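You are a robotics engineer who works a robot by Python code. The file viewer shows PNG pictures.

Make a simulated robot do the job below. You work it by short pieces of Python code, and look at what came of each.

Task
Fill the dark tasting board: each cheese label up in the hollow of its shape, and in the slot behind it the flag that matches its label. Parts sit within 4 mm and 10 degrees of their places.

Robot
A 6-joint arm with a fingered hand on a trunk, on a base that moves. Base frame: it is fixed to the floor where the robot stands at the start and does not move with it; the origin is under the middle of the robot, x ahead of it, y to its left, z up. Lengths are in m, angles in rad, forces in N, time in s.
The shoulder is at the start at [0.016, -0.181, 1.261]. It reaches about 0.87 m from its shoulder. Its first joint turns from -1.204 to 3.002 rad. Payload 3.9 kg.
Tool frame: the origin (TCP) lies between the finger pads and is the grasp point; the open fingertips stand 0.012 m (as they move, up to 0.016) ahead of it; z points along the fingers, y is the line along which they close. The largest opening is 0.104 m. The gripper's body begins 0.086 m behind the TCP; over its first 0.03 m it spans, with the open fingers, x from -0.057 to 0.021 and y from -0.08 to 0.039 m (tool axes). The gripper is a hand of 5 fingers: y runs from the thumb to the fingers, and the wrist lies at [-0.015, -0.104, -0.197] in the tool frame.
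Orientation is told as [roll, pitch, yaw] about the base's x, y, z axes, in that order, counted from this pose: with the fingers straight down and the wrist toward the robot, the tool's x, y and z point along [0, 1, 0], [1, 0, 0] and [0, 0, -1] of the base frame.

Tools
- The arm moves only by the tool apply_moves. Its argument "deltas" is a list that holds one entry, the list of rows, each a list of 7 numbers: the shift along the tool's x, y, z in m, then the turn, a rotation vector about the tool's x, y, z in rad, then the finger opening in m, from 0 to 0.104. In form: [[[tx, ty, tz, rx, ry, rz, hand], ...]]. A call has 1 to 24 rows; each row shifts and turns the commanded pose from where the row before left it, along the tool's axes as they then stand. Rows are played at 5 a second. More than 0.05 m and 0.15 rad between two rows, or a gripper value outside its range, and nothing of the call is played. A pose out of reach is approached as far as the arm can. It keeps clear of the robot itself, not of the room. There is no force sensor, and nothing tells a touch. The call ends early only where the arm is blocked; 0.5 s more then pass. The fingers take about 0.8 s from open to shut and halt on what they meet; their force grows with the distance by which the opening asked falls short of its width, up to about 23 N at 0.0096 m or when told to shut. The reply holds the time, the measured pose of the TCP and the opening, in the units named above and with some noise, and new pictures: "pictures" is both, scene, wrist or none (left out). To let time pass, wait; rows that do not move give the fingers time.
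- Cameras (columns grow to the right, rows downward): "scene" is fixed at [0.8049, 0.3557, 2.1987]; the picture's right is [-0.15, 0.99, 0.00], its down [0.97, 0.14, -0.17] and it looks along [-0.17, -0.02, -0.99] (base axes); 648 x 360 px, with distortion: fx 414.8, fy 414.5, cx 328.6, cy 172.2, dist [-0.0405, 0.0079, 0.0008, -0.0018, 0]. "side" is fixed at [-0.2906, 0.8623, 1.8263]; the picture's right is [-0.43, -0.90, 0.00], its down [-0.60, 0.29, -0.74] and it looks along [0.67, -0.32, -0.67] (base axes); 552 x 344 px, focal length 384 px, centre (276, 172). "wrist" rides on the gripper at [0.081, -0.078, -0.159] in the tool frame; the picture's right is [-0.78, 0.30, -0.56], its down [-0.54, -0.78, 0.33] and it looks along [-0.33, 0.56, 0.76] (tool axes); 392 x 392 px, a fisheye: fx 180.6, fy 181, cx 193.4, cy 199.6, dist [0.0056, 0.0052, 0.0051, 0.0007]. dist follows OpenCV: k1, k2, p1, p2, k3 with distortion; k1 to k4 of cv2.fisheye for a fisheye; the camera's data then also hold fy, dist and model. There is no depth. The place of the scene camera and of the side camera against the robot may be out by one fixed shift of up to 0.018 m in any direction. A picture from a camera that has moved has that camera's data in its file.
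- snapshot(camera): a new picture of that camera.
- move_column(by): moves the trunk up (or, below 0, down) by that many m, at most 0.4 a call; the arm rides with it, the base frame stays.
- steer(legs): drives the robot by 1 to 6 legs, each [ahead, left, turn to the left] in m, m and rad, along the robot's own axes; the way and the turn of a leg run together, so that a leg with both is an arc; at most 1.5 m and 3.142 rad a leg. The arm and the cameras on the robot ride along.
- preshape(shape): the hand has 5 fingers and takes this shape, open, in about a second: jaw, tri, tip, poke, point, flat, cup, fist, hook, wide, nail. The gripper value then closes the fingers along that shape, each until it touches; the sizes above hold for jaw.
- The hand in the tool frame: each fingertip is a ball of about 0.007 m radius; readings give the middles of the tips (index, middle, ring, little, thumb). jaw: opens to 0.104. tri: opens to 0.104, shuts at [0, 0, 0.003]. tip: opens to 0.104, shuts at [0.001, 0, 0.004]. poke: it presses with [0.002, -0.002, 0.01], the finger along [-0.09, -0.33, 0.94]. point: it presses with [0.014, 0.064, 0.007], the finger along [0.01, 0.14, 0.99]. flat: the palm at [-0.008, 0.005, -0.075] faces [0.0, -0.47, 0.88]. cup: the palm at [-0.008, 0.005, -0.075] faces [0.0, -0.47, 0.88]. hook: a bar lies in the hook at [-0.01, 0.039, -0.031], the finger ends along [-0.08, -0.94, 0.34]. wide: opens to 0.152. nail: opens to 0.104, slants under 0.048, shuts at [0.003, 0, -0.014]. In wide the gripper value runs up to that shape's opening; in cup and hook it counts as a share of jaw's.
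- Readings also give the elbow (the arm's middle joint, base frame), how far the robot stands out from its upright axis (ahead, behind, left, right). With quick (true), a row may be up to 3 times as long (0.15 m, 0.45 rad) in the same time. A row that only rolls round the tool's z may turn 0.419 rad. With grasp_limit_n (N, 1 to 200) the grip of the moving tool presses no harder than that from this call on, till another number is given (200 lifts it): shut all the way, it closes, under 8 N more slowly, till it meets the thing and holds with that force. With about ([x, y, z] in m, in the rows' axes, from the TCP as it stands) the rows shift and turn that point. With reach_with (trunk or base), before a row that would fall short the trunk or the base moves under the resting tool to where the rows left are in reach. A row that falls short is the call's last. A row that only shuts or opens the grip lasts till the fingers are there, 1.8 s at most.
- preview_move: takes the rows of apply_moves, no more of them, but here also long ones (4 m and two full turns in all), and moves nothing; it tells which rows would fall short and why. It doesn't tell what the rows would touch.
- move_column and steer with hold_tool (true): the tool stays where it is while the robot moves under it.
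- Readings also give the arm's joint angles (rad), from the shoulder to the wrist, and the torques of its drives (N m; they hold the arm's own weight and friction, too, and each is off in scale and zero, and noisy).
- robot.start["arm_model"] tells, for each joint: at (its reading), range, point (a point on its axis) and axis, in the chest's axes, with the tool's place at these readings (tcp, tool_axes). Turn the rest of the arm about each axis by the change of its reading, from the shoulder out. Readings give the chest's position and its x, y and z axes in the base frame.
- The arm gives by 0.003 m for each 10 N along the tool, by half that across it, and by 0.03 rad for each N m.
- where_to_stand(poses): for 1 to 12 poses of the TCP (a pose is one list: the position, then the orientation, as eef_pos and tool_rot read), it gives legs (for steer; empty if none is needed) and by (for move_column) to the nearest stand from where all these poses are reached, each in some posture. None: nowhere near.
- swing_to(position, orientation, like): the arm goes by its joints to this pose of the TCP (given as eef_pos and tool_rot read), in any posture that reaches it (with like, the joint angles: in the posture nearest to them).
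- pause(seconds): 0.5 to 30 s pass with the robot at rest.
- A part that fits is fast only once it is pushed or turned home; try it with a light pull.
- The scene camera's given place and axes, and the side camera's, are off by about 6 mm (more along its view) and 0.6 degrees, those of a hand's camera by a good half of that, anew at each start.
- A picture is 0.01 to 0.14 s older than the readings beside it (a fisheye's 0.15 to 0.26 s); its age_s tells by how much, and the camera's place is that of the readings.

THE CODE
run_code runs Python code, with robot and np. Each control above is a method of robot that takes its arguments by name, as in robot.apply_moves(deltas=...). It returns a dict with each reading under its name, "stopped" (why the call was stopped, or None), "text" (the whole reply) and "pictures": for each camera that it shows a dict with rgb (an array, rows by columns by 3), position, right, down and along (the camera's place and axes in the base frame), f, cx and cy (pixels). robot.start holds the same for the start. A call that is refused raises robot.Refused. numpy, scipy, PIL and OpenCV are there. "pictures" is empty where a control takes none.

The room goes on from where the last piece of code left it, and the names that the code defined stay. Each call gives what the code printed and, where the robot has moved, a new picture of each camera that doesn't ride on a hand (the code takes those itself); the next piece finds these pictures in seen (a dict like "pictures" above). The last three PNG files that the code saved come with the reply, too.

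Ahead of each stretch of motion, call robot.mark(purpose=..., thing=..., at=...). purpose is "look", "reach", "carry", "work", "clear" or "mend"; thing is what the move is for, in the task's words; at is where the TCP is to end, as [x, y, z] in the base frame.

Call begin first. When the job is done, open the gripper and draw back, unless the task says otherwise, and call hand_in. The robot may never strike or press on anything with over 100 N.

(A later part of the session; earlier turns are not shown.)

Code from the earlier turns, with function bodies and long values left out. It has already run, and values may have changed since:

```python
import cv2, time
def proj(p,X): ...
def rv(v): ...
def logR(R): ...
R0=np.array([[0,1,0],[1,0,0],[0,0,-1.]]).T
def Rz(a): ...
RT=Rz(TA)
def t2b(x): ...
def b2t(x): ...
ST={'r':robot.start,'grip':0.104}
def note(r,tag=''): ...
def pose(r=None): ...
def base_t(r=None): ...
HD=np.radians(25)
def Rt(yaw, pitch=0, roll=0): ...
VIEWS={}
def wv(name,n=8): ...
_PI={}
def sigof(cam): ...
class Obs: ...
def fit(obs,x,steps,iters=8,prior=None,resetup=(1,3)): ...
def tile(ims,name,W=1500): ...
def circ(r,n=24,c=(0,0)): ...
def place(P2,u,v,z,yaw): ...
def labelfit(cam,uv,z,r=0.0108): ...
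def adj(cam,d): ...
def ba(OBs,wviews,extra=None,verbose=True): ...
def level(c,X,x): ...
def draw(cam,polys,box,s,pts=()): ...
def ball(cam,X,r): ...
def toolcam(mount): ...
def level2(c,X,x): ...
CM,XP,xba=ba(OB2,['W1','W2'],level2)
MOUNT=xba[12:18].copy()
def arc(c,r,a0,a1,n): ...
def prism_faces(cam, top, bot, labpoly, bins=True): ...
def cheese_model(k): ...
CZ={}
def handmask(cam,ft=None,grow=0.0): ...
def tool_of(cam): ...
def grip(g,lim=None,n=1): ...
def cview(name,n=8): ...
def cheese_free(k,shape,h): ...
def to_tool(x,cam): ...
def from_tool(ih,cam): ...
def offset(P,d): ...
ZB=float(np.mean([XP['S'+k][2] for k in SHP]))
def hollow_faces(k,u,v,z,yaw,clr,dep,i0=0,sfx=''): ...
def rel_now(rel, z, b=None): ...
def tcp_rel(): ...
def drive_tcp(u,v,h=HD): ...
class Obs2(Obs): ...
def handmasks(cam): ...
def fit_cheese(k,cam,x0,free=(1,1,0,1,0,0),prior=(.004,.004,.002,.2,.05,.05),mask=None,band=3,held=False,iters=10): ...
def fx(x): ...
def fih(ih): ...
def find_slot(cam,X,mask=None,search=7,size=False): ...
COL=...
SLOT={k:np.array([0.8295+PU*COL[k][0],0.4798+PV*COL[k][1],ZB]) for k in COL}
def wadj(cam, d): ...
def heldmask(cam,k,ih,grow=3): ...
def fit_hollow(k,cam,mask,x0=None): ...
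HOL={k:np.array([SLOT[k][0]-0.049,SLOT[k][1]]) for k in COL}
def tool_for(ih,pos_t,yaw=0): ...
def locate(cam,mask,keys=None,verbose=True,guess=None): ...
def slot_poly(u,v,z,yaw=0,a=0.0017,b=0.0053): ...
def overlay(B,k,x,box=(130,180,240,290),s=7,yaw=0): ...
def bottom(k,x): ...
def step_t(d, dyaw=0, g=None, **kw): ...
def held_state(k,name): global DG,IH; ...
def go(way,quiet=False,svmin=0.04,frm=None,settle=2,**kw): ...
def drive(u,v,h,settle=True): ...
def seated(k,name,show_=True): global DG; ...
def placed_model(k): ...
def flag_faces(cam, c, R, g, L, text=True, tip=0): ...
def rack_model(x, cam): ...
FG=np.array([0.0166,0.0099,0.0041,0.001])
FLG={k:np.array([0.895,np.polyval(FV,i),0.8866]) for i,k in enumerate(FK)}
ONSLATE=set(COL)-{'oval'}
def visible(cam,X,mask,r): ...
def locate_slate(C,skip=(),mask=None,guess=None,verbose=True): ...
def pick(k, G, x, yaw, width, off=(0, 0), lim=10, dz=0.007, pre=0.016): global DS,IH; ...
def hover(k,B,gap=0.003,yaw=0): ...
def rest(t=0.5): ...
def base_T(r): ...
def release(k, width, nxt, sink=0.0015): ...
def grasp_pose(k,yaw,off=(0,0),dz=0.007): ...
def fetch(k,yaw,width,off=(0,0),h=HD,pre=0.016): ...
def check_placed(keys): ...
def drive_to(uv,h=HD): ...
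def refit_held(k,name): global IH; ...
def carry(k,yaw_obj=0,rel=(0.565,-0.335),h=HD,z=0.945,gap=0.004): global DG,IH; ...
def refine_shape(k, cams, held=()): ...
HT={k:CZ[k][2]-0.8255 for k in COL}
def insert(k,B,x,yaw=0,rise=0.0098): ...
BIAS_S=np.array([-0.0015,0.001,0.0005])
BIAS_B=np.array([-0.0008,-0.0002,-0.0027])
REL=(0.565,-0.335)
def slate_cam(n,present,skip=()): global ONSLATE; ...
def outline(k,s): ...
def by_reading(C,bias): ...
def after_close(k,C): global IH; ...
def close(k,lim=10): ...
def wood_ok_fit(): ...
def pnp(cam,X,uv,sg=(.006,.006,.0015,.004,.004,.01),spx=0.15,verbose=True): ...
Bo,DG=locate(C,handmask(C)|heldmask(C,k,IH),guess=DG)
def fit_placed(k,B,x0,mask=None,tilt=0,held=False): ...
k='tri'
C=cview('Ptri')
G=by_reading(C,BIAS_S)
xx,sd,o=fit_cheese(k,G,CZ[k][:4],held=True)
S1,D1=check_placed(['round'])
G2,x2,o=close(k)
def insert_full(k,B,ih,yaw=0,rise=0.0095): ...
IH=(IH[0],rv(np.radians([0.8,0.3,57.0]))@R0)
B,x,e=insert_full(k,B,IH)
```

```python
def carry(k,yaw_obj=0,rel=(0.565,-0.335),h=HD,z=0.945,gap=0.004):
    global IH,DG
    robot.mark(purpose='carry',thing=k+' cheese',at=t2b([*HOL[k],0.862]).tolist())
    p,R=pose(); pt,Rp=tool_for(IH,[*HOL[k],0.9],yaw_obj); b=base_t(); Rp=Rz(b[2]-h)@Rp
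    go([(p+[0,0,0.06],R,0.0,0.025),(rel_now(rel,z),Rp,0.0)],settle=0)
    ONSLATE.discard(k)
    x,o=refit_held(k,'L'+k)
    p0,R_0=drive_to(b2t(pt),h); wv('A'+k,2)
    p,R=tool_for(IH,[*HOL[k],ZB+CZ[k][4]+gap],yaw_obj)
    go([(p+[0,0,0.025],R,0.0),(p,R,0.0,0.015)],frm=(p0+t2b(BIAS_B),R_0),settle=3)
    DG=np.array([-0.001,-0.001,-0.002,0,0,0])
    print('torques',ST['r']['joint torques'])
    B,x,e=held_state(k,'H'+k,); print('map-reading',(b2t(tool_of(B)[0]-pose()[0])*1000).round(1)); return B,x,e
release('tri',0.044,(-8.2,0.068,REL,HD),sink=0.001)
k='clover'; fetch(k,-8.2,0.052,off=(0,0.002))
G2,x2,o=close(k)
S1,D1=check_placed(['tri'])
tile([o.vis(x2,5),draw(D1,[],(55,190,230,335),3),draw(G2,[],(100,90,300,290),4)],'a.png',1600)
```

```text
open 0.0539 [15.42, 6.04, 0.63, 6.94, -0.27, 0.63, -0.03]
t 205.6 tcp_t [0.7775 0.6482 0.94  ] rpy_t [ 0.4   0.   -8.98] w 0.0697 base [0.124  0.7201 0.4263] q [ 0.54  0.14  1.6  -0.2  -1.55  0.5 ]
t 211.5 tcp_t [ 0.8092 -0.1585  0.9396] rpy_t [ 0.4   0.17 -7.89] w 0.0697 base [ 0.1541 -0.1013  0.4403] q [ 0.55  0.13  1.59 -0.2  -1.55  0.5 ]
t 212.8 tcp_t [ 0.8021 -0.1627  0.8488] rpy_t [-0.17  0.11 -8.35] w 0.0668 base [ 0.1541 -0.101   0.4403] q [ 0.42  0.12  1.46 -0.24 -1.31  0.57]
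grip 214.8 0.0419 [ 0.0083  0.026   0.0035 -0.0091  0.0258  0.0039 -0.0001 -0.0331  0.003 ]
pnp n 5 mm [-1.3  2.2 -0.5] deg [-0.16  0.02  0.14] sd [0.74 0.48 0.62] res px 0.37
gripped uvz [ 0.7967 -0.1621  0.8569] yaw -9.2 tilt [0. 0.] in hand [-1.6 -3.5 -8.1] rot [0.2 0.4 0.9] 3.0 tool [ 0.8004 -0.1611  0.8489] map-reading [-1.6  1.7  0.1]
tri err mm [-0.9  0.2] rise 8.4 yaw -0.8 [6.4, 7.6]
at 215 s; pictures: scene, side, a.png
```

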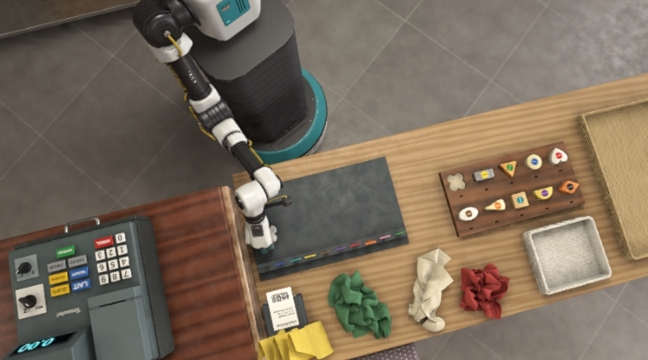

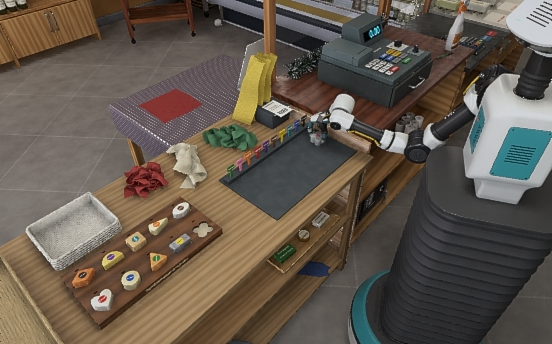

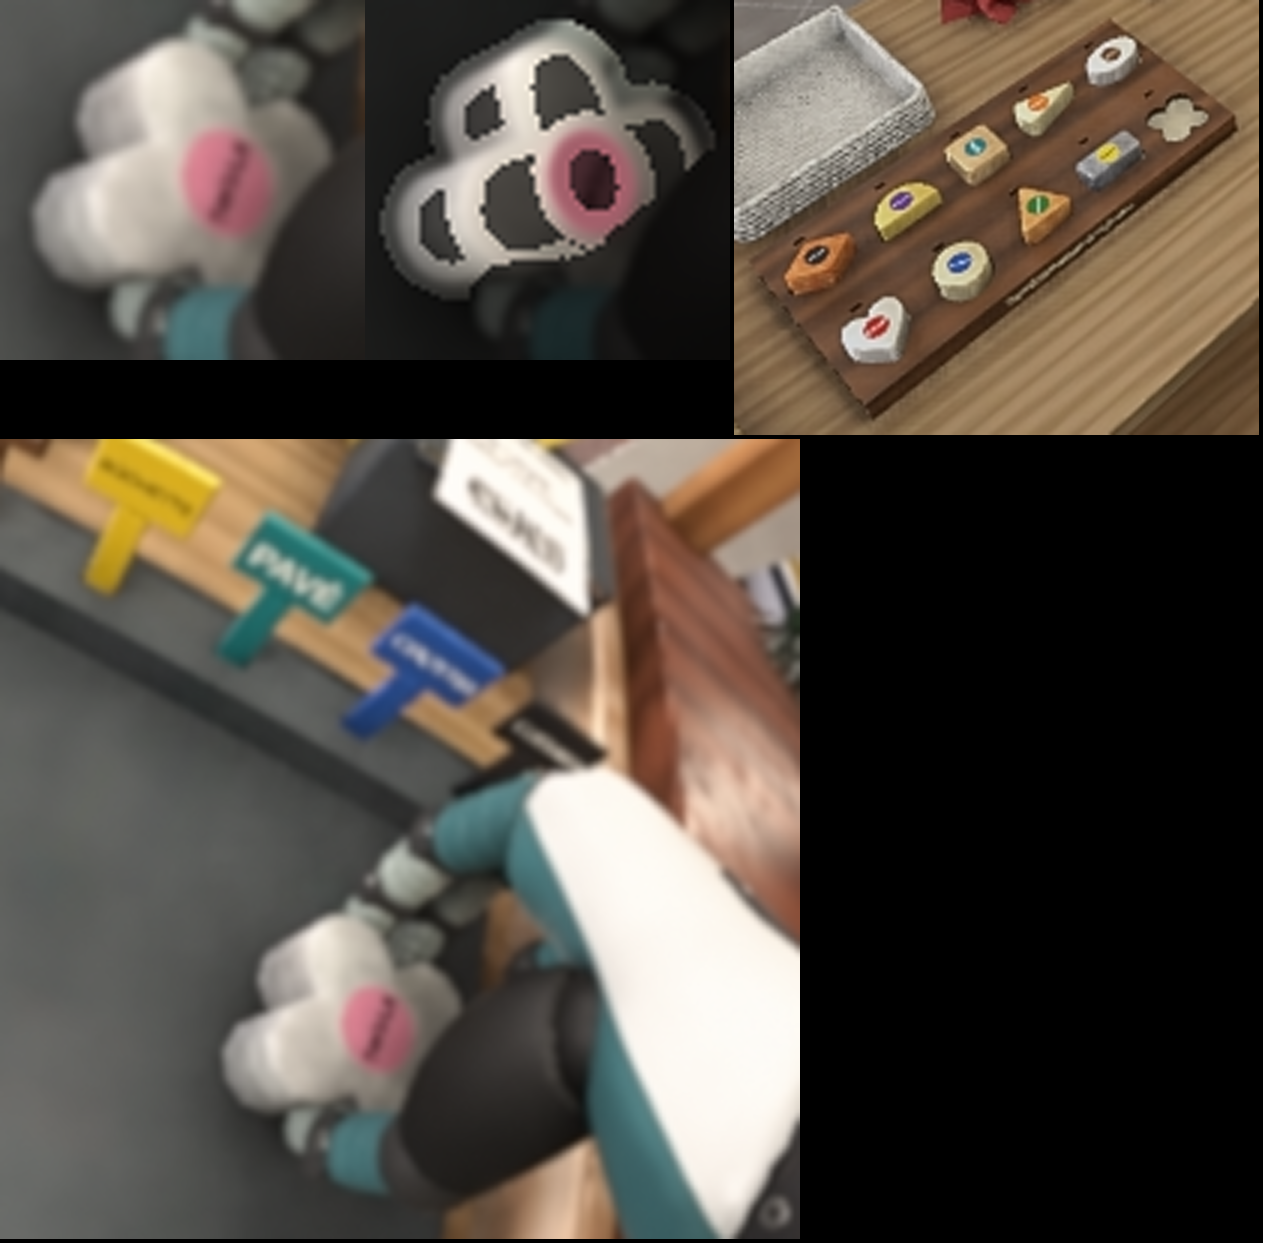

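```python
xr,obs=refine_shape('clover',[(G2,x2),(CM['W1'],CZ['clover'])],held=(0,)); CZ['clover'][4]=xr[0]; CZ['clover'][5:]=xr[1:4]
x2,sd,o=fit_cheese(k,G2,x2,held=True); IH=to_tool(x2,G2); print(fih(IH))
B,x,e=carry(k,gap=0.006); print(B['slots'].keys())
tile([overlay(B,k,x,s=6),draw(B,[],(0,60,300,360),2)],'a.png',1600)
```

```text
clover h 0.0299 shape [0.019  0.0135 0.0178] was [0.0322 0.0194 0.0126 0.0179] poses  [2.9, 2.3]
in hand [-1.8 -4.2 -8.1] rot [0.2 0.4 0.9]
t 216.5 tcp_t [ 0.8059 -0.1641  0.9461] rpy_t [-0.17 -0.17  1.11] w 0.0419 base [ 0.1541 -0.101   0.4403] q [ 0.52  0.19  1.65 -0.07 -1.55  0.36]
in hand [-2.9 -4.3 -8.1] rot [1.8 4.7 0.7] 3.0
t 220.6 tcp_t [0.783  0.4842 0.9459] rpy_t [-0.11 -0.11  0.88] w 0.0422 base [0.1272 0.5476 0.4413] q [ 0.53  0.19  1.65 -0.07 -1.55  0.36]
t 222.1 tcp_t [0.7847 0.4816 0.8754] rpy_t [-4.58 -1.89  0.76] w 0.0421 base [0.1272 0.5476 0.4413] q [ 0.44  0.14  1.51 -0.19 -1.33  0.37]
torques [14.93, 3.55, 0.69, 7.75, -1.12, 0.73, -0.03]
in hand [-2.5 -4.4 -8.1] rot [2.1 5.2 1.5] 2.8
pnp n 4 mm [ 0.8 -0.1 -2.3] deg [-0.09  0.21  0.17] sd [0.55 0.22 0.74] res px 0.2
uvz [0.7807 0.4798 0.8798] yaw -0.4 tilt [0.6 0.4] bottom err mm [0.  0.3 5.7] tool [0.7853 0.4817 0.8716]
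map-reading [ 0.6  0.2 -3.8]
dict_keys(['rect', 'tri', 'round', 'half'])
at 222 s; pictures: scene, side, a.png
```

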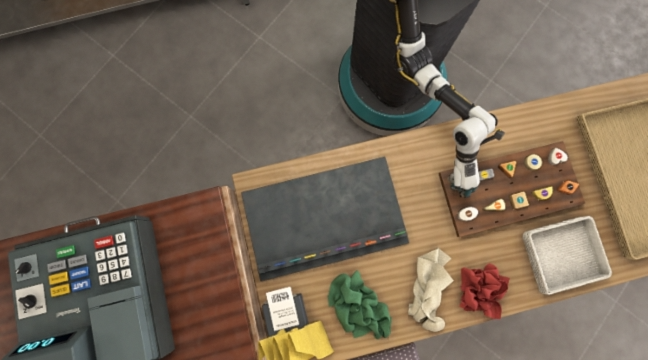

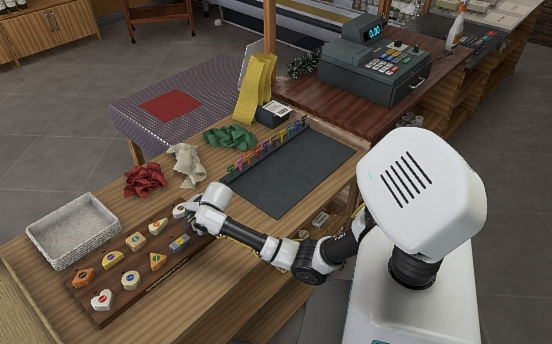

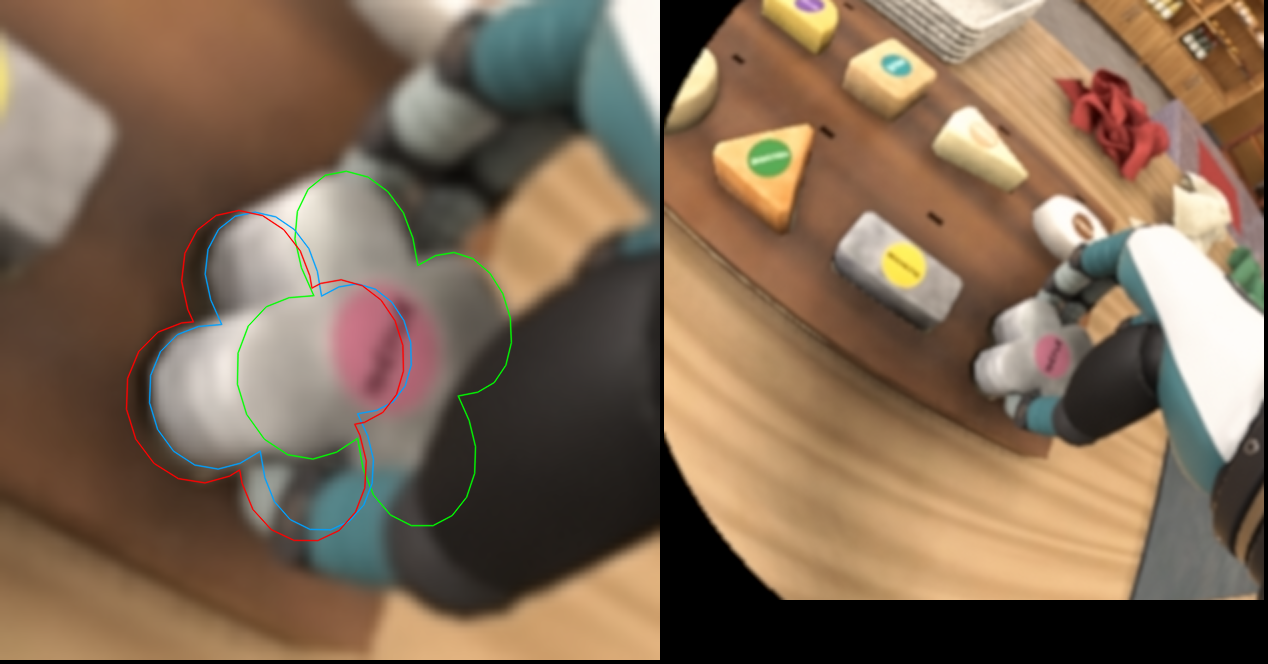

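```python
B,x,e=insert(k,B,x,rise=0.0095)
tile([overlay(B,k,x,s=5),draw(B,[],(130,180,240,290),5)],'a.png',1600)
```

```text
t 223.6 tcp_t [0.7854 0.4811 0.8628] rpy_t [-4.58 -1.89  0.76] w 0.0421 base [0.1272 0.5476 0.4413] q [ 0.43  0.14  1.48 -0.2  -1.29  0.38]
torques [15.3, 2.91, 0.62, 7.75, -1.15, 0.74, -0.04]
in hand [-2.4 -4.6 -8.1] rot [1.8 5.2 0.2] 2.4
pnp n 4 mm [-1.  -0.7 -1.9] deg [-0.15  0.1   0.05] sd [0.51 0.2  0.68] res px 0.05
uvz [0.7796 0.4793 0.8674] yaw 0.6 tilt [0.4 0.1] bottom err mm [-0.9 -0.3 -6.6] tool [0.7845 0.4812 0.8593]
at 224 s; pictures: scene, side, a.png
```

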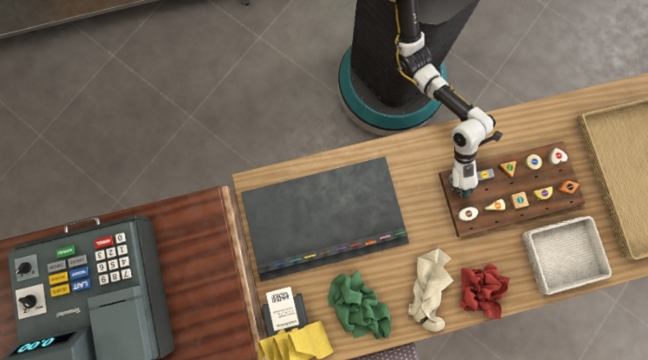

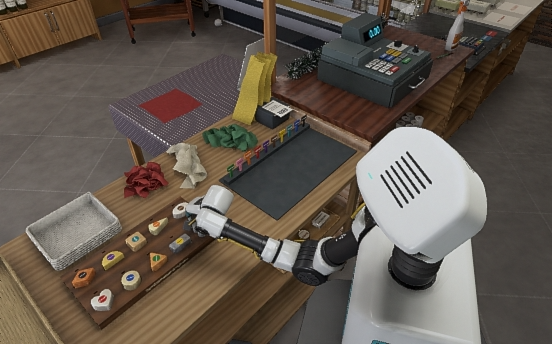

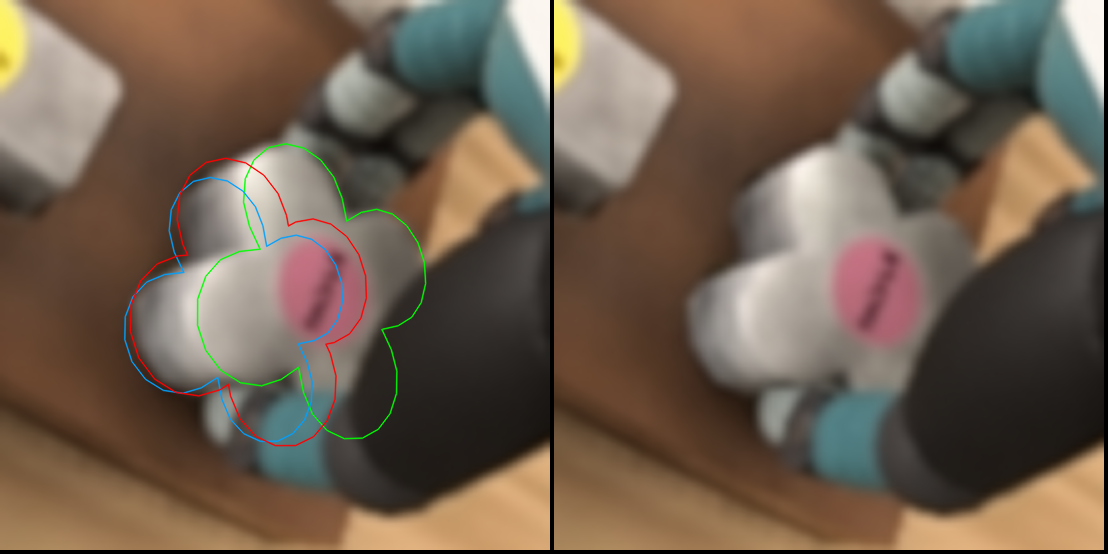

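```python
MATCH={'black':'diamond','blue':'round','teal':'square','yellow':'rect','brown':'oval','purple':'half','red':'heart','orange':'wedge','pink':'clover','green':'tri'}
ZG=0.8900
p,R=pose(); robot.mark(purpose='clear',thing='clover cheese',at=(p+[0,0,0.07]).tolist())
note(robot.apply_moves(deltas=[[[*map(float,R.T@[0,0,-0.0015]),0.,0.,0.,0.]]+[[0.]*6+[0.062]]*3]),'open'); ST['grip']=0.062
p,R=pose(); b=base_t()
go([(p+[0,0,0.04],R,0.062,0.025),(rel_now((0.54,-0.405),0.945),Rz(b[2]-HD)@Rt(0),0.028)],settle=0)
def flag_reach(f,h=HD,drive_=True):
    tgt=t2b([FLG[f][0]+0.001,FLG[f][1],ZG]); robot.mark(purpose='reach',thing=f+' flag',at=tgt.tolist())
    p,R=drive_to(b2t(tgt),h) if drive_ else pose()
    go([(tgt+[0,0,0.025],Rt(0),0.028),(tgt,Rt(0),0.026,0.015)],frm=(p+t2b(BIAS_S),R),settle=3)
f='pink'; flag_reach(f)
C=cview('R'+f); 
S1,D1=check_placed(list(COL))
tile([draw(C,[],(130,180,240,290),7),draw(C,[],(0,60,300,360),2.5)],'a.png',1600)
```

```text
t 227.3 tcp_t [0.7896 0.412  0.944 ] rpy_t [-0.29  0.    0.76] w 0.034 base [0.1272 0.5476 0.4413] q [ 0.45  0.42  1.7   0.15 -1.52  0.41]
t 229.6 tcp_t [0.8958 0.1985 0.9463] rpy_t [-0.29 -0.11  0.48] w 0.0285 base [0.2378 0.3369 0.4373] q [ 0.45  0.41  1.7   0.15 -1.52  0.41]
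t 231.1 tcp_t [0.8963 0.1922 0.8879] rpy_t [-0.29  0.17  0.07] w 0.0282 base [0.2378 0.3369 0.4373] q [ 0.38  0.39  1.6   0.12 -1.37  0.42]
clover err mm [-0.3  0.6] rise 8.5 yaw 0.5 [6.2, 7.1]
rect err mm [0.8 1.2] rise 8.4 yaw -0.5 [7.0, 6.7]
tri err mm [-0.9  0.2] rise 8.4 yaw -0.8 [6.3, 7.8]
round err mm [0.5 0.4] rise 7.6 yaw 0.0 [6.4, 7.9]
heart err mm [ 0.2 -0.4] rise 8.2 yaw 1.9 [6.8, 8.0]
oval err mm [0.7 0.2] rise 9.1 yaw 2.6 [6.3, 6.5]
wedge err mm [-1.1  2.1] rise 8.1 yaw -0.1 [7.5, 6.6]
square err mm [0.1 0.3] rise 8.1 yaw -0.4 [7.4, 8.0]
half err mm [-1.3 -0.5] rise 7.8 yaw 0.5 [6.8, 8.6]
diamond err mm [-0.3 -0.9] rise 6.6 yaw 1.6 [5.7, 7.3]
at 231 s; pictures: scene, side, a.png
```

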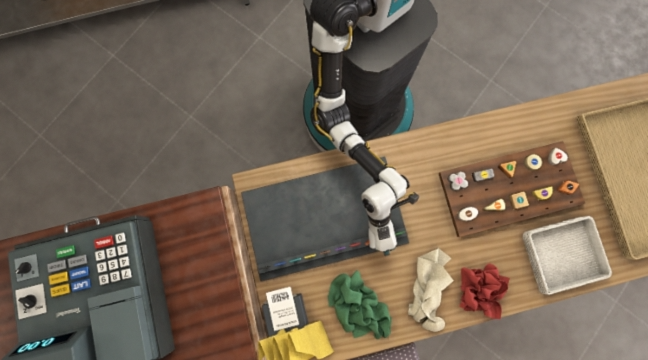

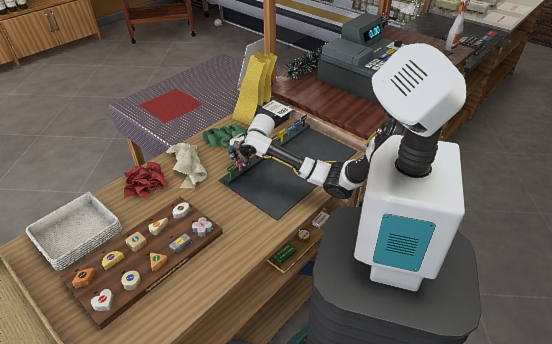

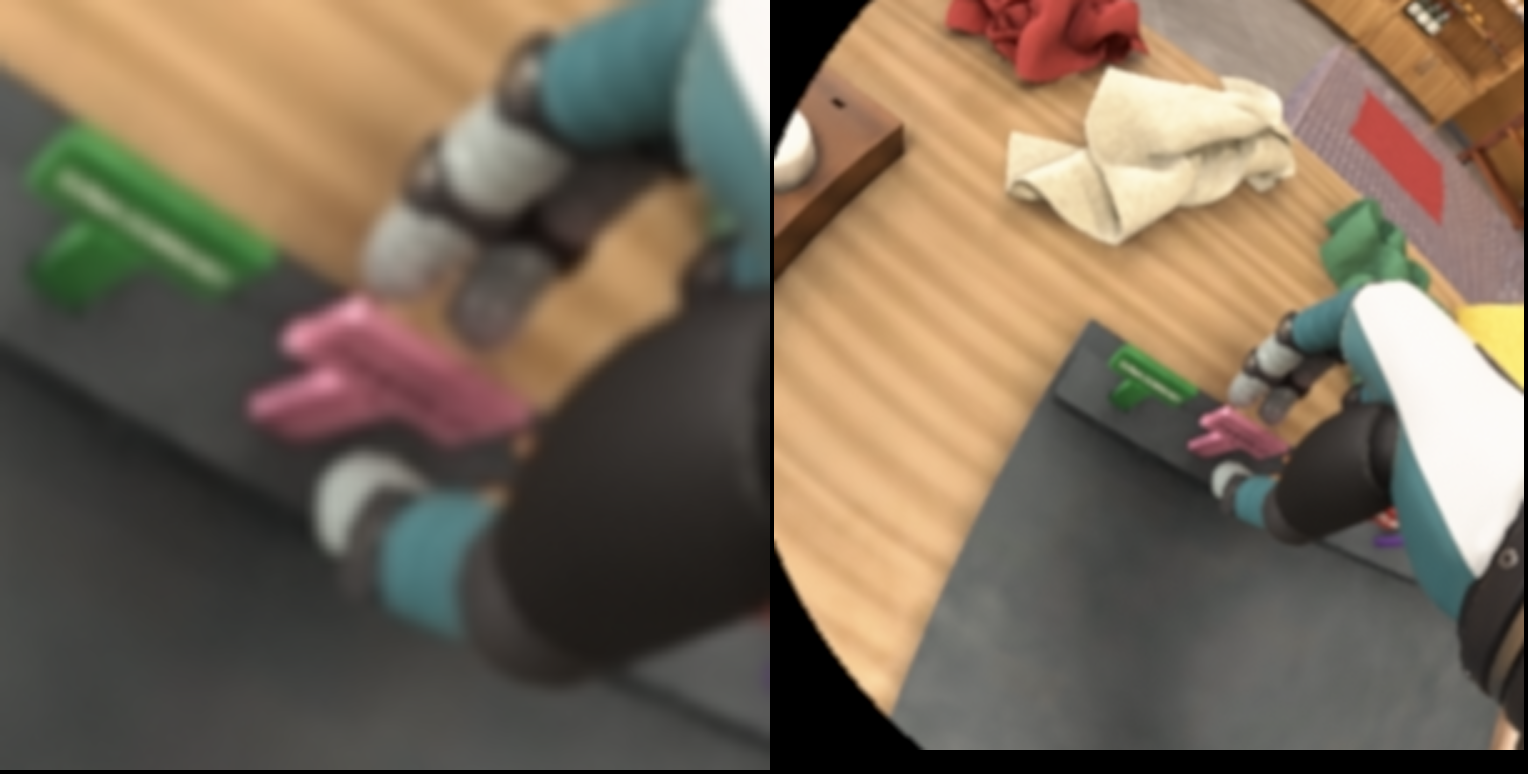

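```python
G=by_reading(C,BIAS_S); a,bm=handmasks(G)
# thinner mask for the open hand
Gc=slate_cam('Gclover',[])
items=[(G,'pink'),(G,'green'),(Gc,'teal'),(Gc,'yellow'),(Gc,'blue')]
x=np.r_[FG,np.concatenate([FLG[k] for c,k in items])]; obs=[]
for i,(c,kk) in enumerate(items):
    mod=lambda x,cam,i=i:rack_model(np.r_[x[4+3*i:7+3*i],0,0,0,x[:4]],cam)
    a,bm=handmasks(c); obs.append(Obs2(c,mod,x,band=2.5,pad=5,mask=a,rbf=('bg','face'),sp=7,scale=10,extra=[bm] if i==0 else None))
x,sd=fit(obs,x,np.r_[.0004,.0005,.0003,.0003,[.0004,.0004,0]*len(items)],iters=12,resetup=(1,3,5)); print(x[:4],sd[:4]); print(x[4:].reshape(-1,3)-np.array([FLG[k] for c,k in items]),[round(float(o.rms),1) for o in obs])
p,R=tool_of(G); print('in tool',R.T@(t2b(x[4:7])-p))
tile([o.vis(x,7) for o in obs],'a.png',1600); FG2=x[:4].copy()
```

```text
[0.0166 0.0105 0.0052 0.0013] [0.0001 0.0001 0.0001 0.0001]
[[-0.0006  0.0007  0.    ]
 [-0.0003  0.0002  0.    ]
 [-0.0005  0.0003  0.    ]
 [ 0.0002  0.0002  0.    ]
 [ 0.0007 -0.0005  0.    ]] [2.4, 1.7, 3.6, 2.5, 2.8]
in tool [ 0.0027 -0.0004  0.0018]
at 231 s; pictures: a.png
```

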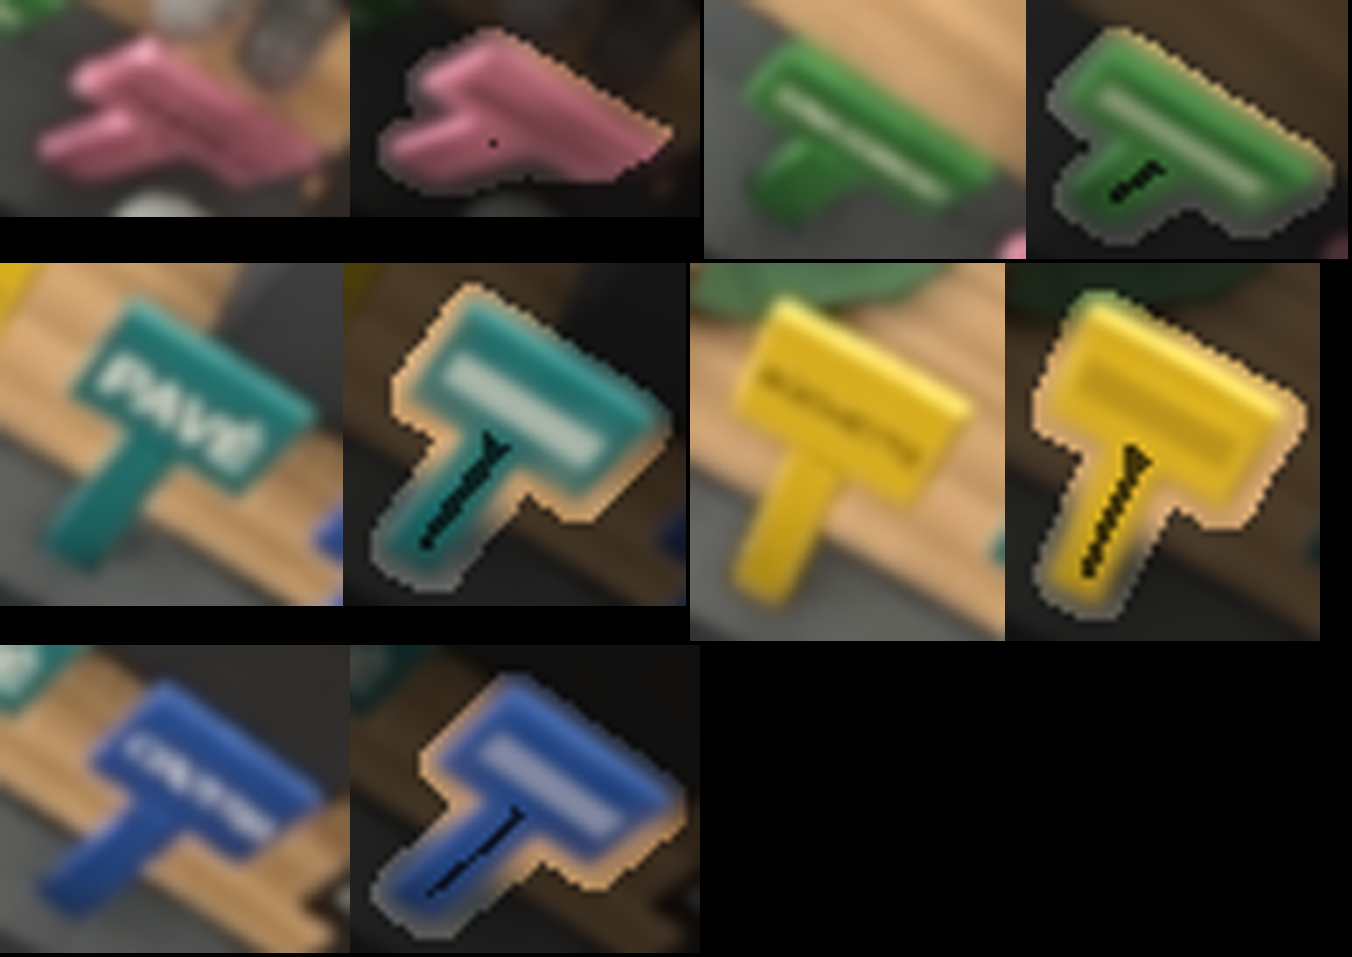

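```python
FG=FG2
t0=ST['r']['joint torques']
grip(0.0,12); print(t0,ST['r']['joint torques'])
Cg=cview('G'+f)
robot.mark(purpose='carry',thing='pink flag',at=t2b([*SLOT['clover'][:2],ZG]).tolist())
p,R=pose(); go([(p+[0,0,0.008],R,0.0,0.004)],settle=0); print(ST['r']['joint torques']); C1=cview('E1'+f)
p,R=pose(); go([(p+[0,0,0.02],R,0.0,0.008),(p+[0,0,0.05],R,0.0,0.02)],settle=3); print(ST['r']['joint torques'],np.array(ST['r']['fingertips'])[[0,1,4]].ravel()); C2=cview('E2'+f)
S1,D1=check_placed([])
tile([draw(c,[],(145,205,215,265),7) for c in(Cg,C1,C2)]+[draw(D1,[],(215,125,265,175),9)],'a.png',1500)
```

```text
grip 233.3 0.0017 [ 0.0084  0.0028  0.0034 -0.0087  0.0048  0.0027  0.0002 -0.0106  0.0021]
[13.23, 7.19, 0.67, 7.01, -1.01, 0.66, -0.03] [12.55, 6.56, 0.63, 6.67, -0.96, 0.57, -0.07]
t 234.6 tcp_t [0.8977 0.1921 0.8955] rpy_t [-0.29  0.06  0.07] w 0.0008 base [0.2378 0.3369 0.4373] q [ 0.39  0.4   1.61  0.12 -1.39  0.42]
[13.93, 7.21, 0.62, 6.51, -0.87, 0.61, -0.09]
t 236.5 tcp_t [0.898  0.1926 0.9452] rpy_t [-0.34  0.06  0.07] w 0.0007 base [0.2378 0.3369 0.4373] q [ 0.45  0.43  1.69  0.16 -1.52  0.42]
[13.88, 6.66, 0.67, 6.41, -0.95, 0.71, -0.04] [ 0.0083  0.0039  0.0035 -0.0091  0.0047  0.0033  0.0002 -0.0106  0.0021]
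at 237 s; pictures: scene, side, a.png
```

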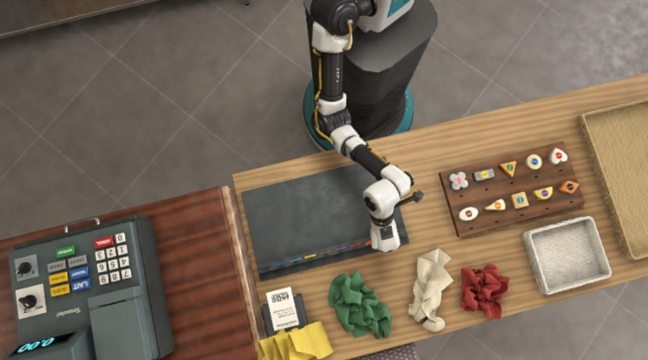

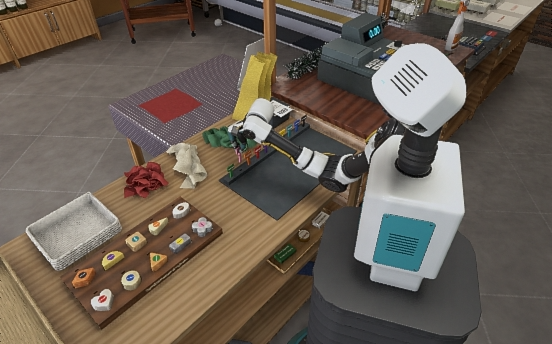

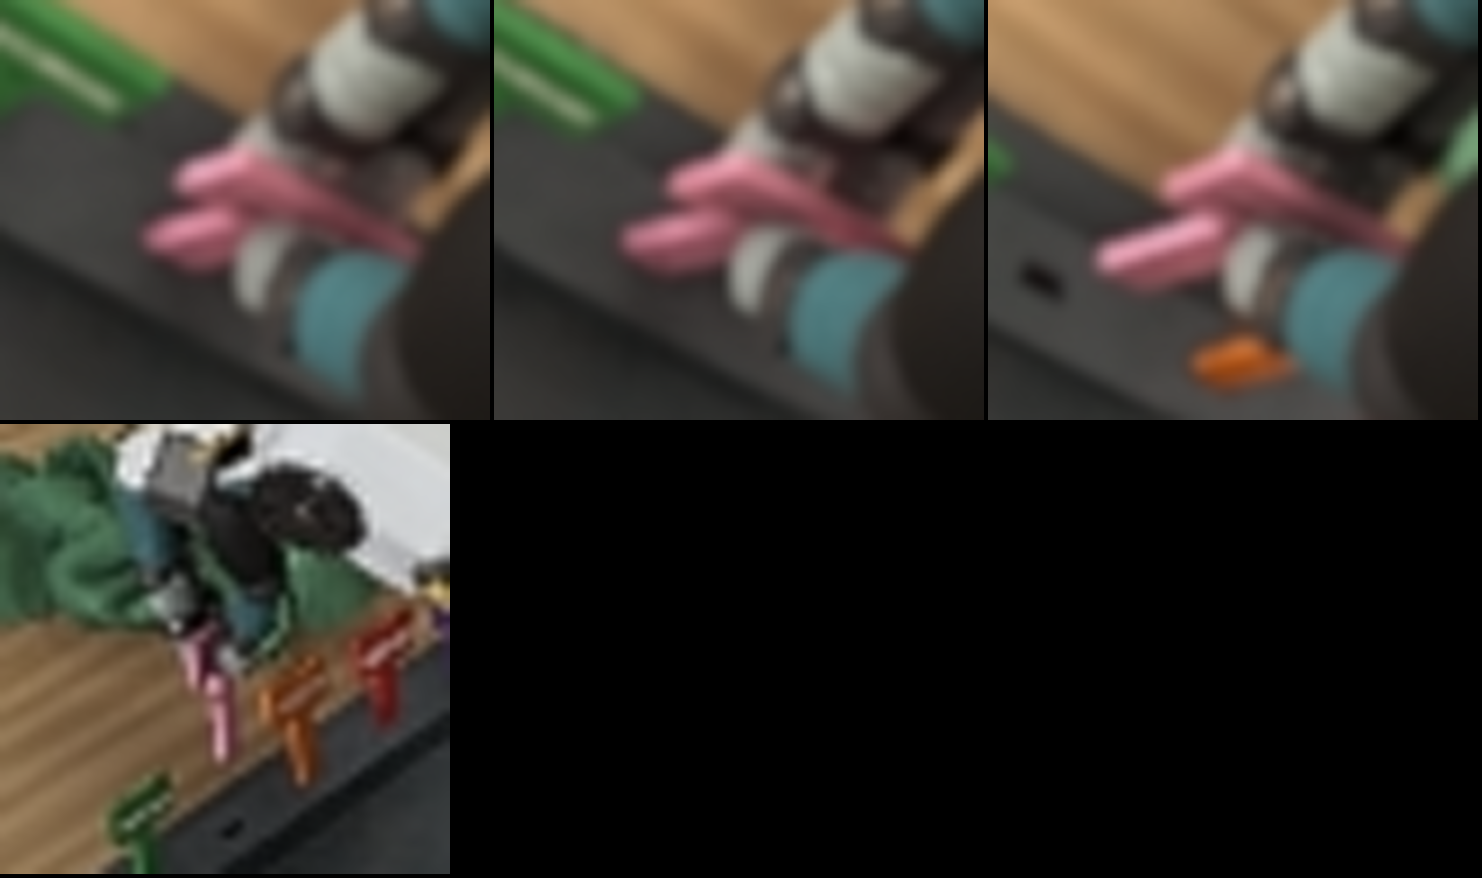

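```python
def flag_model(x,cam):  # u,v,z,yaw,tilt_u,tilt_v,L
    return flag_faces(cam,t2b(x[:3]),RT@rv([x[4],x[5],0])@Rz(x[3]),FG,x[6],text=False)
def flag_tip(x): return x[:3]+rv([x[4],x[5],0])@np.array([0,0,-x[6]])
def thumbmask(cam,grow=0.):
    # tight mask of the shut thumb and the palm
    m=np.zeros((392,392),np.uint8); cv2.fillPoly(m,[np.array([[226,176],[255,168],[330,235],[392,240],[392,392],[290,392],[215,290],[197,262],[186,259],[179,250],[177.3,243],[179,237.5],[183,235.5],[191,237],[199,238.5],[203,238],[206,229],[215,221],[224,215]]).round().astype(np.int32)],1)
    return m>0
def fit_flag(cam,x0,free=(1,1,0,1,1,1,0),prior=(.003,.002,.002,.04,.06,.06,.01),extra_obs=(),iters=10,mask=None,band=2.5):
    a,bm=handmasks(cam); m=thumbmask(cam) if mask is None else mask
    o=Obs2(cam,flag_model,x0,band=band,pad=5,mask=m,rbf=('bg','face','eside'),sp=8,scale=8,extra=[bm])
    x,sd=fit([o]+list(extra_obs),x0,np.array([.0003,.0003,.0005,.02,.008,.008,.0008])*free,iters=iters,prior=prior,resetup=(1,3,5)); return x,sd,o
def ftool(x,cam):
    p,R=tool_of(cam); ih=to_tool(x,cam); return 'head %s rot %s L %.1f tip %s'%((ih[0]*1000).round(1),np.degrees(logR(ih[1]@R0)).round(1),x[6]*1000,(R.T@(t2b(flag_tip(x))-p)*1000).round(2))
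ih0=(np.array([0.0027,-0.003,0.0018]),rv([np.radians(-3),0,0])@R0); ims=[]
Gg=by_reading(Cg,BIAS_S); x0=np.r_[from_tool(ih0,Gg),0.043]
xg,sd,o=fit_flag(Gg,x0); print('in rack',ftool(xg,Gg),flag_tip(xg),o.rms); ims.append(o.vis(xg,9))
G2=by_reading(C2,BIAS_S); x0=np.r_[from_tool(to_tool(xg,Gg),G2),0.060]
xe,sd,o=fit_flag(G2,x0,free=(1,1,0,1,1,1,1)); print('out',ftool(xe,G2),sd*1000,o.rms); ims.append(o.vis(xe,9))
xd=xe.copy(); od=Obs2(D1,flag_model,xd,band=1.5,pad=3,rbf=('bg',),sp=4,scale=15); xd,sd=fit([od],xd,[.0006,.0006,0,0,0,0.015,.001],iters=10,prior=[.003,.003,1,1,1,.05,.01]); print('side',ftool(xd,G2),sd*1000); ims.append(od.vis(xd,14))
tile(ims,'a.png',1600)
```

```text
in rack head [ 1.2 -2.6  1.8] rot [-1.8  2.5  0.5] L 43.0 tip [ 3.08 -1.27 44.74] [0.8938 0.1962 0.844 ] 3.500111039302301
out head [ 0.6 -2.8  1.8] rot [ 3.4  5.4 -1.8] L 50.7 tip [ 5.4  -5.9  52.22] [ 0.165   0.1699  0.     11.9325  8.9896  9.2429  1.0194] 3.9069744046931496
side head [ 0.2 -3.2  1.8] rot [ 6.8  5.5 -1.8] L 50.9 tip [ 5.   -9.32 52.09] [0.5296 0.4556 0.     0.     0.     9.1088 0.6559]
at 237 s; pictures: a.png
```

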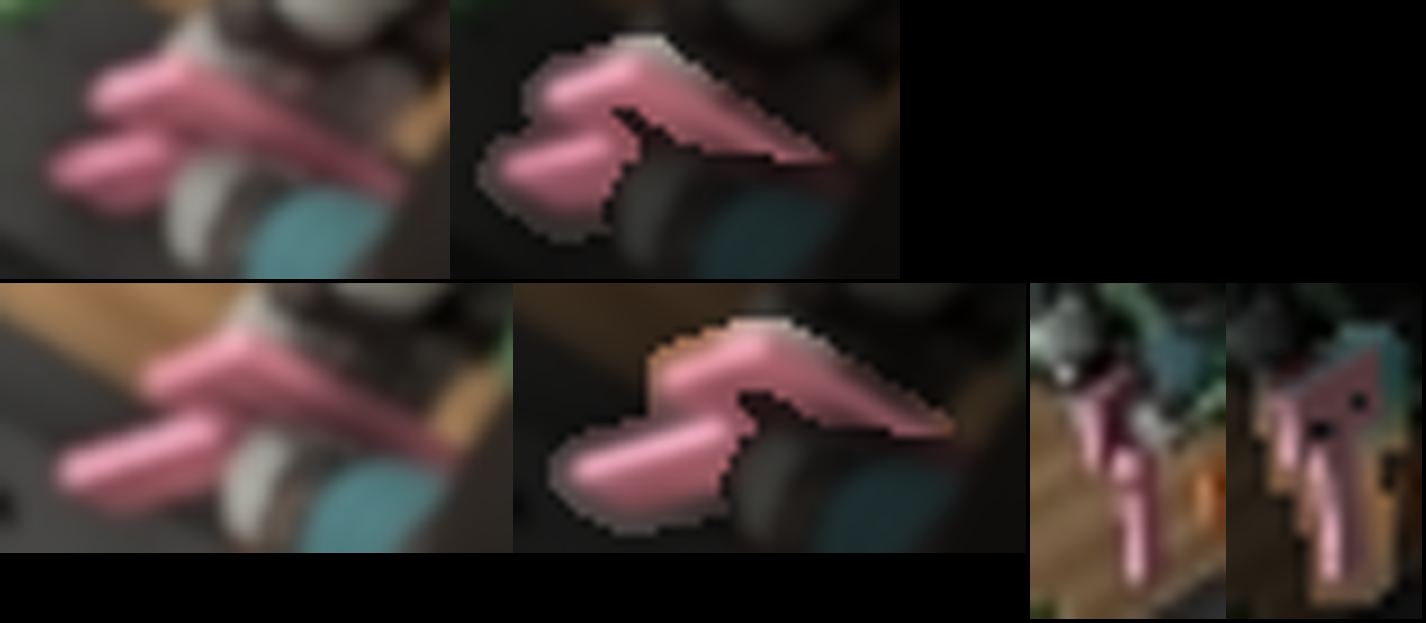

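```python
class Obs3(Obs2):
    gam=2.2
    def setup(s,x):
        Obs2.setup(s,x); I=np.maximum(s.y,8).astype(float); s.yl=(I/255)**s.gam
        Is=np.maximum(I,0.6*I.mean(1,keepdims=True)); Is=np.maximum(Is,35); s.sens=255/s.gam*(Is/255)**(1-s.gam)
    def res(s,x,rew=False):
        A=s.A(x).astype(float); lam=np.r_[np.full(s.nb,1e-5),np.full(A.shape[1]-s.nb,0.05)]; P=np.zeros_like(s.yl)
        for it in range(3 if rew else 1):
            for c in range(3):
                w=s.w*s.sens[:,c]**2; w=w/w.mean(); Aw=A*w[:,None]; P[:,c]=A@np.linalg.solve(Aw.T@A+np.diag(lam),Aw.T@s.yl[:,c])
            r=(P-s.yl)*s.sens
            if rew: s.w=1/(1+(r**2).mean(1)/s.scale**2)
        s.pred=255*np.maximum(P,0)**(1/s.gam); s.rms=np.sqrt(np.median((r**2).mean(1))); s.mse=np.sqrt((r**2).mean())
        return (r*np.sqrt(s.w)[:,None]).ravel()
SS=8; _PI.clear()
# slot size and blur width from close views
def board_cam(n):
    C=adj(VIEWS[n],MOUNT); mm=handmask(C); mm[200:275,145:230]=True
    return locate(C,mm,verbose=False,guess=np.array([-0.001,-0.001,-0.002,0,0,0]))[0]
its=[(board_cam(n),kk) for n,kk in [('W8c','clover'),('W9','clover'),('H2square','tri'),('Isquare','tri'),('Ihalf','round'),('Idiamond','heart'),('Hheart','heart'),('Iwedge','rect'),('Idiamond','diamond')]]
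for gam in (1.0,2.2):
  Obs3.gam=gam
  for sg in (0.8,1.0,1.2):
    out=[];ms=[]
    for c,kk in its:
        mod=lambda x,cam:[(slot_poly(x[0],x[1],ZB,0,x[2],x[3]),{'slot':1})]
        x0=np.r_[SLOT[kk][:2],.002,.0058]; o=Obs3(c,mod,x0,band=3,pad=5,rbf=('bg',),sp=8,sig=sg,scale=15)
        x_,sd=fit([o],x0,[.0003,.0003,.0003,.0003],iters=8); out.append(x_[2:]); ms.append(o.mse)
    print(gam,sg,np.mean(out,0)*2000,np.std(out,0)*2000,np.mean(ms).round(2))
for gam in (1.0,2.2):
  Obs3.gam=gam
  for sg in (0.8,1.0,1.2):
    x=np.r_[FG,np.concatenate([FLG[k] for c,k in items])]; obs=[]
    for i,(c,kk) in enumerate(items):
        mod=lambda x,cam,i=i:rack_model(np.r_[x[4+3*i:7+3*i],0,0,0,x[:4]],cam)
        a,bm=handmasks(c); obs.append(Obs3(c,mod,x,band=2.5,pad=5,mask=a,rbf=('bg','face'),sp=7,scale=10,sig=sg,extra=[bm] if i==0 else None))
    x,sd=fit(obs,x,np.r_[.0004,.0005,.0003,.0003,[.0004,.0004,0]*len(items)],iters=6,resetup=(1,)); print(gam,sg,x[:4]*2000,[round(float(o.mse),1) for o in obs])
```

```text
1.0 0.8 [3.8588 9.1609] [0.3157 2.8932] 2.6
1.0 1.0 [4.0838 9.2903] [0.6284 2.8442] 2.36
1.0 1.2 [2.6173 9.3192] [3.2095 3.3866] 2.6
2.2 0.8 [4.1845 9.4948] [1.9571 4.2665] 2.23
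2.2 1.0 [ 5.0301 10.0811] [0.395  3.7075] 1.92
2.2 1.2 [ 4.3089 10.4884] [3.0642 3.9013] 2.24
1.0 0.8 [33.1265 20.453   9.923   2.8372] [7.5, 3.4, 7.8, 5.2, 6.8]
1.0 1.0 [33.3257 20.8077 10.0995  3.0071] [6.9, 3.3, 7.6, 4.8, 6.6]
1.0 1.2 [33.4673 20.9844 10.4559  2.7518] [6.2, 3.4, 7.6, 4.7, 6.5]
2.2 0.8 [33.1022 21.2424 10.2508  3.1696] [7.5, 4.1, 7.8, 4.9, 7.2]
2.2 1.0 [33.2182 21.5821 10.6815  2.7399] [6.6, 4.2, 7.7, 4.7, 7.1]
2.2 1.2 [33.4576 21.8932 10.9326  2.5905] [6.3, 4.3, 7.8, 4.7, 7.0]
at 237 s; pictures: none, as the robot has not moved
```

```python
Obs3.gam=2.2; FG=np.array([0.0166,0.0107,0.0052,0.0015])
def slot_poly(u,v,z,yaw=0,a=0.0025,b=0.0059): return place([[a,b],[-a,b],[-a,-b],[a,-b]],u,v,z,yaw)
def fit_flag(cam,x0,free=(1,1,0,1,1,1,0),prior=(.003,.002,.002,.04,.08,.08,.01),iters=10,mask=None,band=2.5,model=None,extra=()):
    a,bm=handmasks(cam); m=thumbmask(cam) if mask is None else mask
    o=Obs3(cam,model or flag_model,x0,band=band,pad=5,mask=m,rbf=('bg','face','eside'),sp=8,scale=8,extra=[bm]+list(extra))
    x,sd=fit([o],x0,np.array([.0003,.0003,.0005,.02,.008,.008,.0008])*free,iters=iters,prior=prior,resetup=(1,3,5)); return x,sd,o
xg,sd,o=fit_flag(Gg,xg); print('in rack',ftool(xg,Gg),flag_tip(xg),o.mse)
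G1=by_reading(C1,BIAS_S); x1,sd,o=fit_flag(G1,np.r_[from_tool(to_tool(xg,Gg),G1),0.048],free=(1,1,0,1,1,1,1)); print('E1',ftool(x1,G1),flag_tip(x1),o.mse)
for L in (0.048,0.051,0.054,0.057,0.060):
    x0=xe.copy(); x0[6]=L
    xx,sd,o=fit_flag(G2,x0); 
    # side picture: free shift of the whole flag only
    od=Obs2(D1,flag_model,xx,band=1.5,pad=3,rbf=('bg',),sp=4,scale=15); xs_,sd=fit([od],xx,[.0006,.0006,0,0,0,0,0],iters=8)
    print(L,ftool(xx,G2),round(o.mse,2),'side tip px',proj(D1,t2b(flag_tip(xx)))[0].round(2),'shift',((xs_-xx)[:2]*1000).round(1),round(np.sqrt((od.res(xs_)**2).mean()),2))
R=RT@rv([xe[4],xe[5],0])@Rz(xe[3]); F=flag_model(xe,D1)
tile([draw(D1,[(F[-1][0],(0,255,0))]+[(rack_model(np.r_[FLG[kk],0,0,0,FG],D1)[-2][0],(0,255,0)) for kk in('orange','green','red')],(225,140,265,175),22),draw(D1,[],(225,140,265,175),18)],'a.png',1700)
```

```text
in rack head [ 0.6 -1.6  1.8] rot [-0.3  2.5 -0.3] L 43.0 tip [ 2.46 -1.46 44.77] [0.8936 0.1955 0.844 ] 8.744454818685412
E1 head [ 0.9 -2.2  1.8] rot [ 5.8 11.3 -3.4] L 36.9 tip [ 7.97 -6.15 37.75] [0.8901 0.2009 0.8582] 9.670422264673157
0.048 head [ 0.7 -1.5  1.8] rot [ 6.1  6.3 -4.9] L 48.0 tip [ 5.76 -6.85 49.25] 8.6 side tip px [239.55 160.28] shift [-1.8 -0.4] 9.27
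0.051 head [ 0.5 -1.8  1.8] rot [ 4.5  5.1 -3.2] L 51.0 tip [ 4.9  -5.96 52.45] 8.58 side tip px [239.61 160.72] shift [-1.8 -0.4] 9.09
0.054 head [ 0.3 -1.6  1.8] rot [ 3.2  3.7 -3.3] L 54.0 tip [ 3.66 -4.74 55.62] 8.94 side tip px [239.68 161.06] shift [-1.3 -0.7] 8.82
0.057 head [ 0.4 -1.5  1.8] rot [ 4.   4.2 -3.5] L 57.0 tip [ 4.45 -5.61 58.52] 11.15 side tip px [239.74 161.85] shift [-1.1 -0.9] 8.97
0.06 head [ 0.9 -1.8  1.8] rot [ 7.4  7.3 -3.4] L 60.0 tip [ 8.27 -9.73 60.82] 9.37 side tip px [239.81 163.29] shift [-0.6 -1. ] 9.17
at 237 s; pictures: a.png
```

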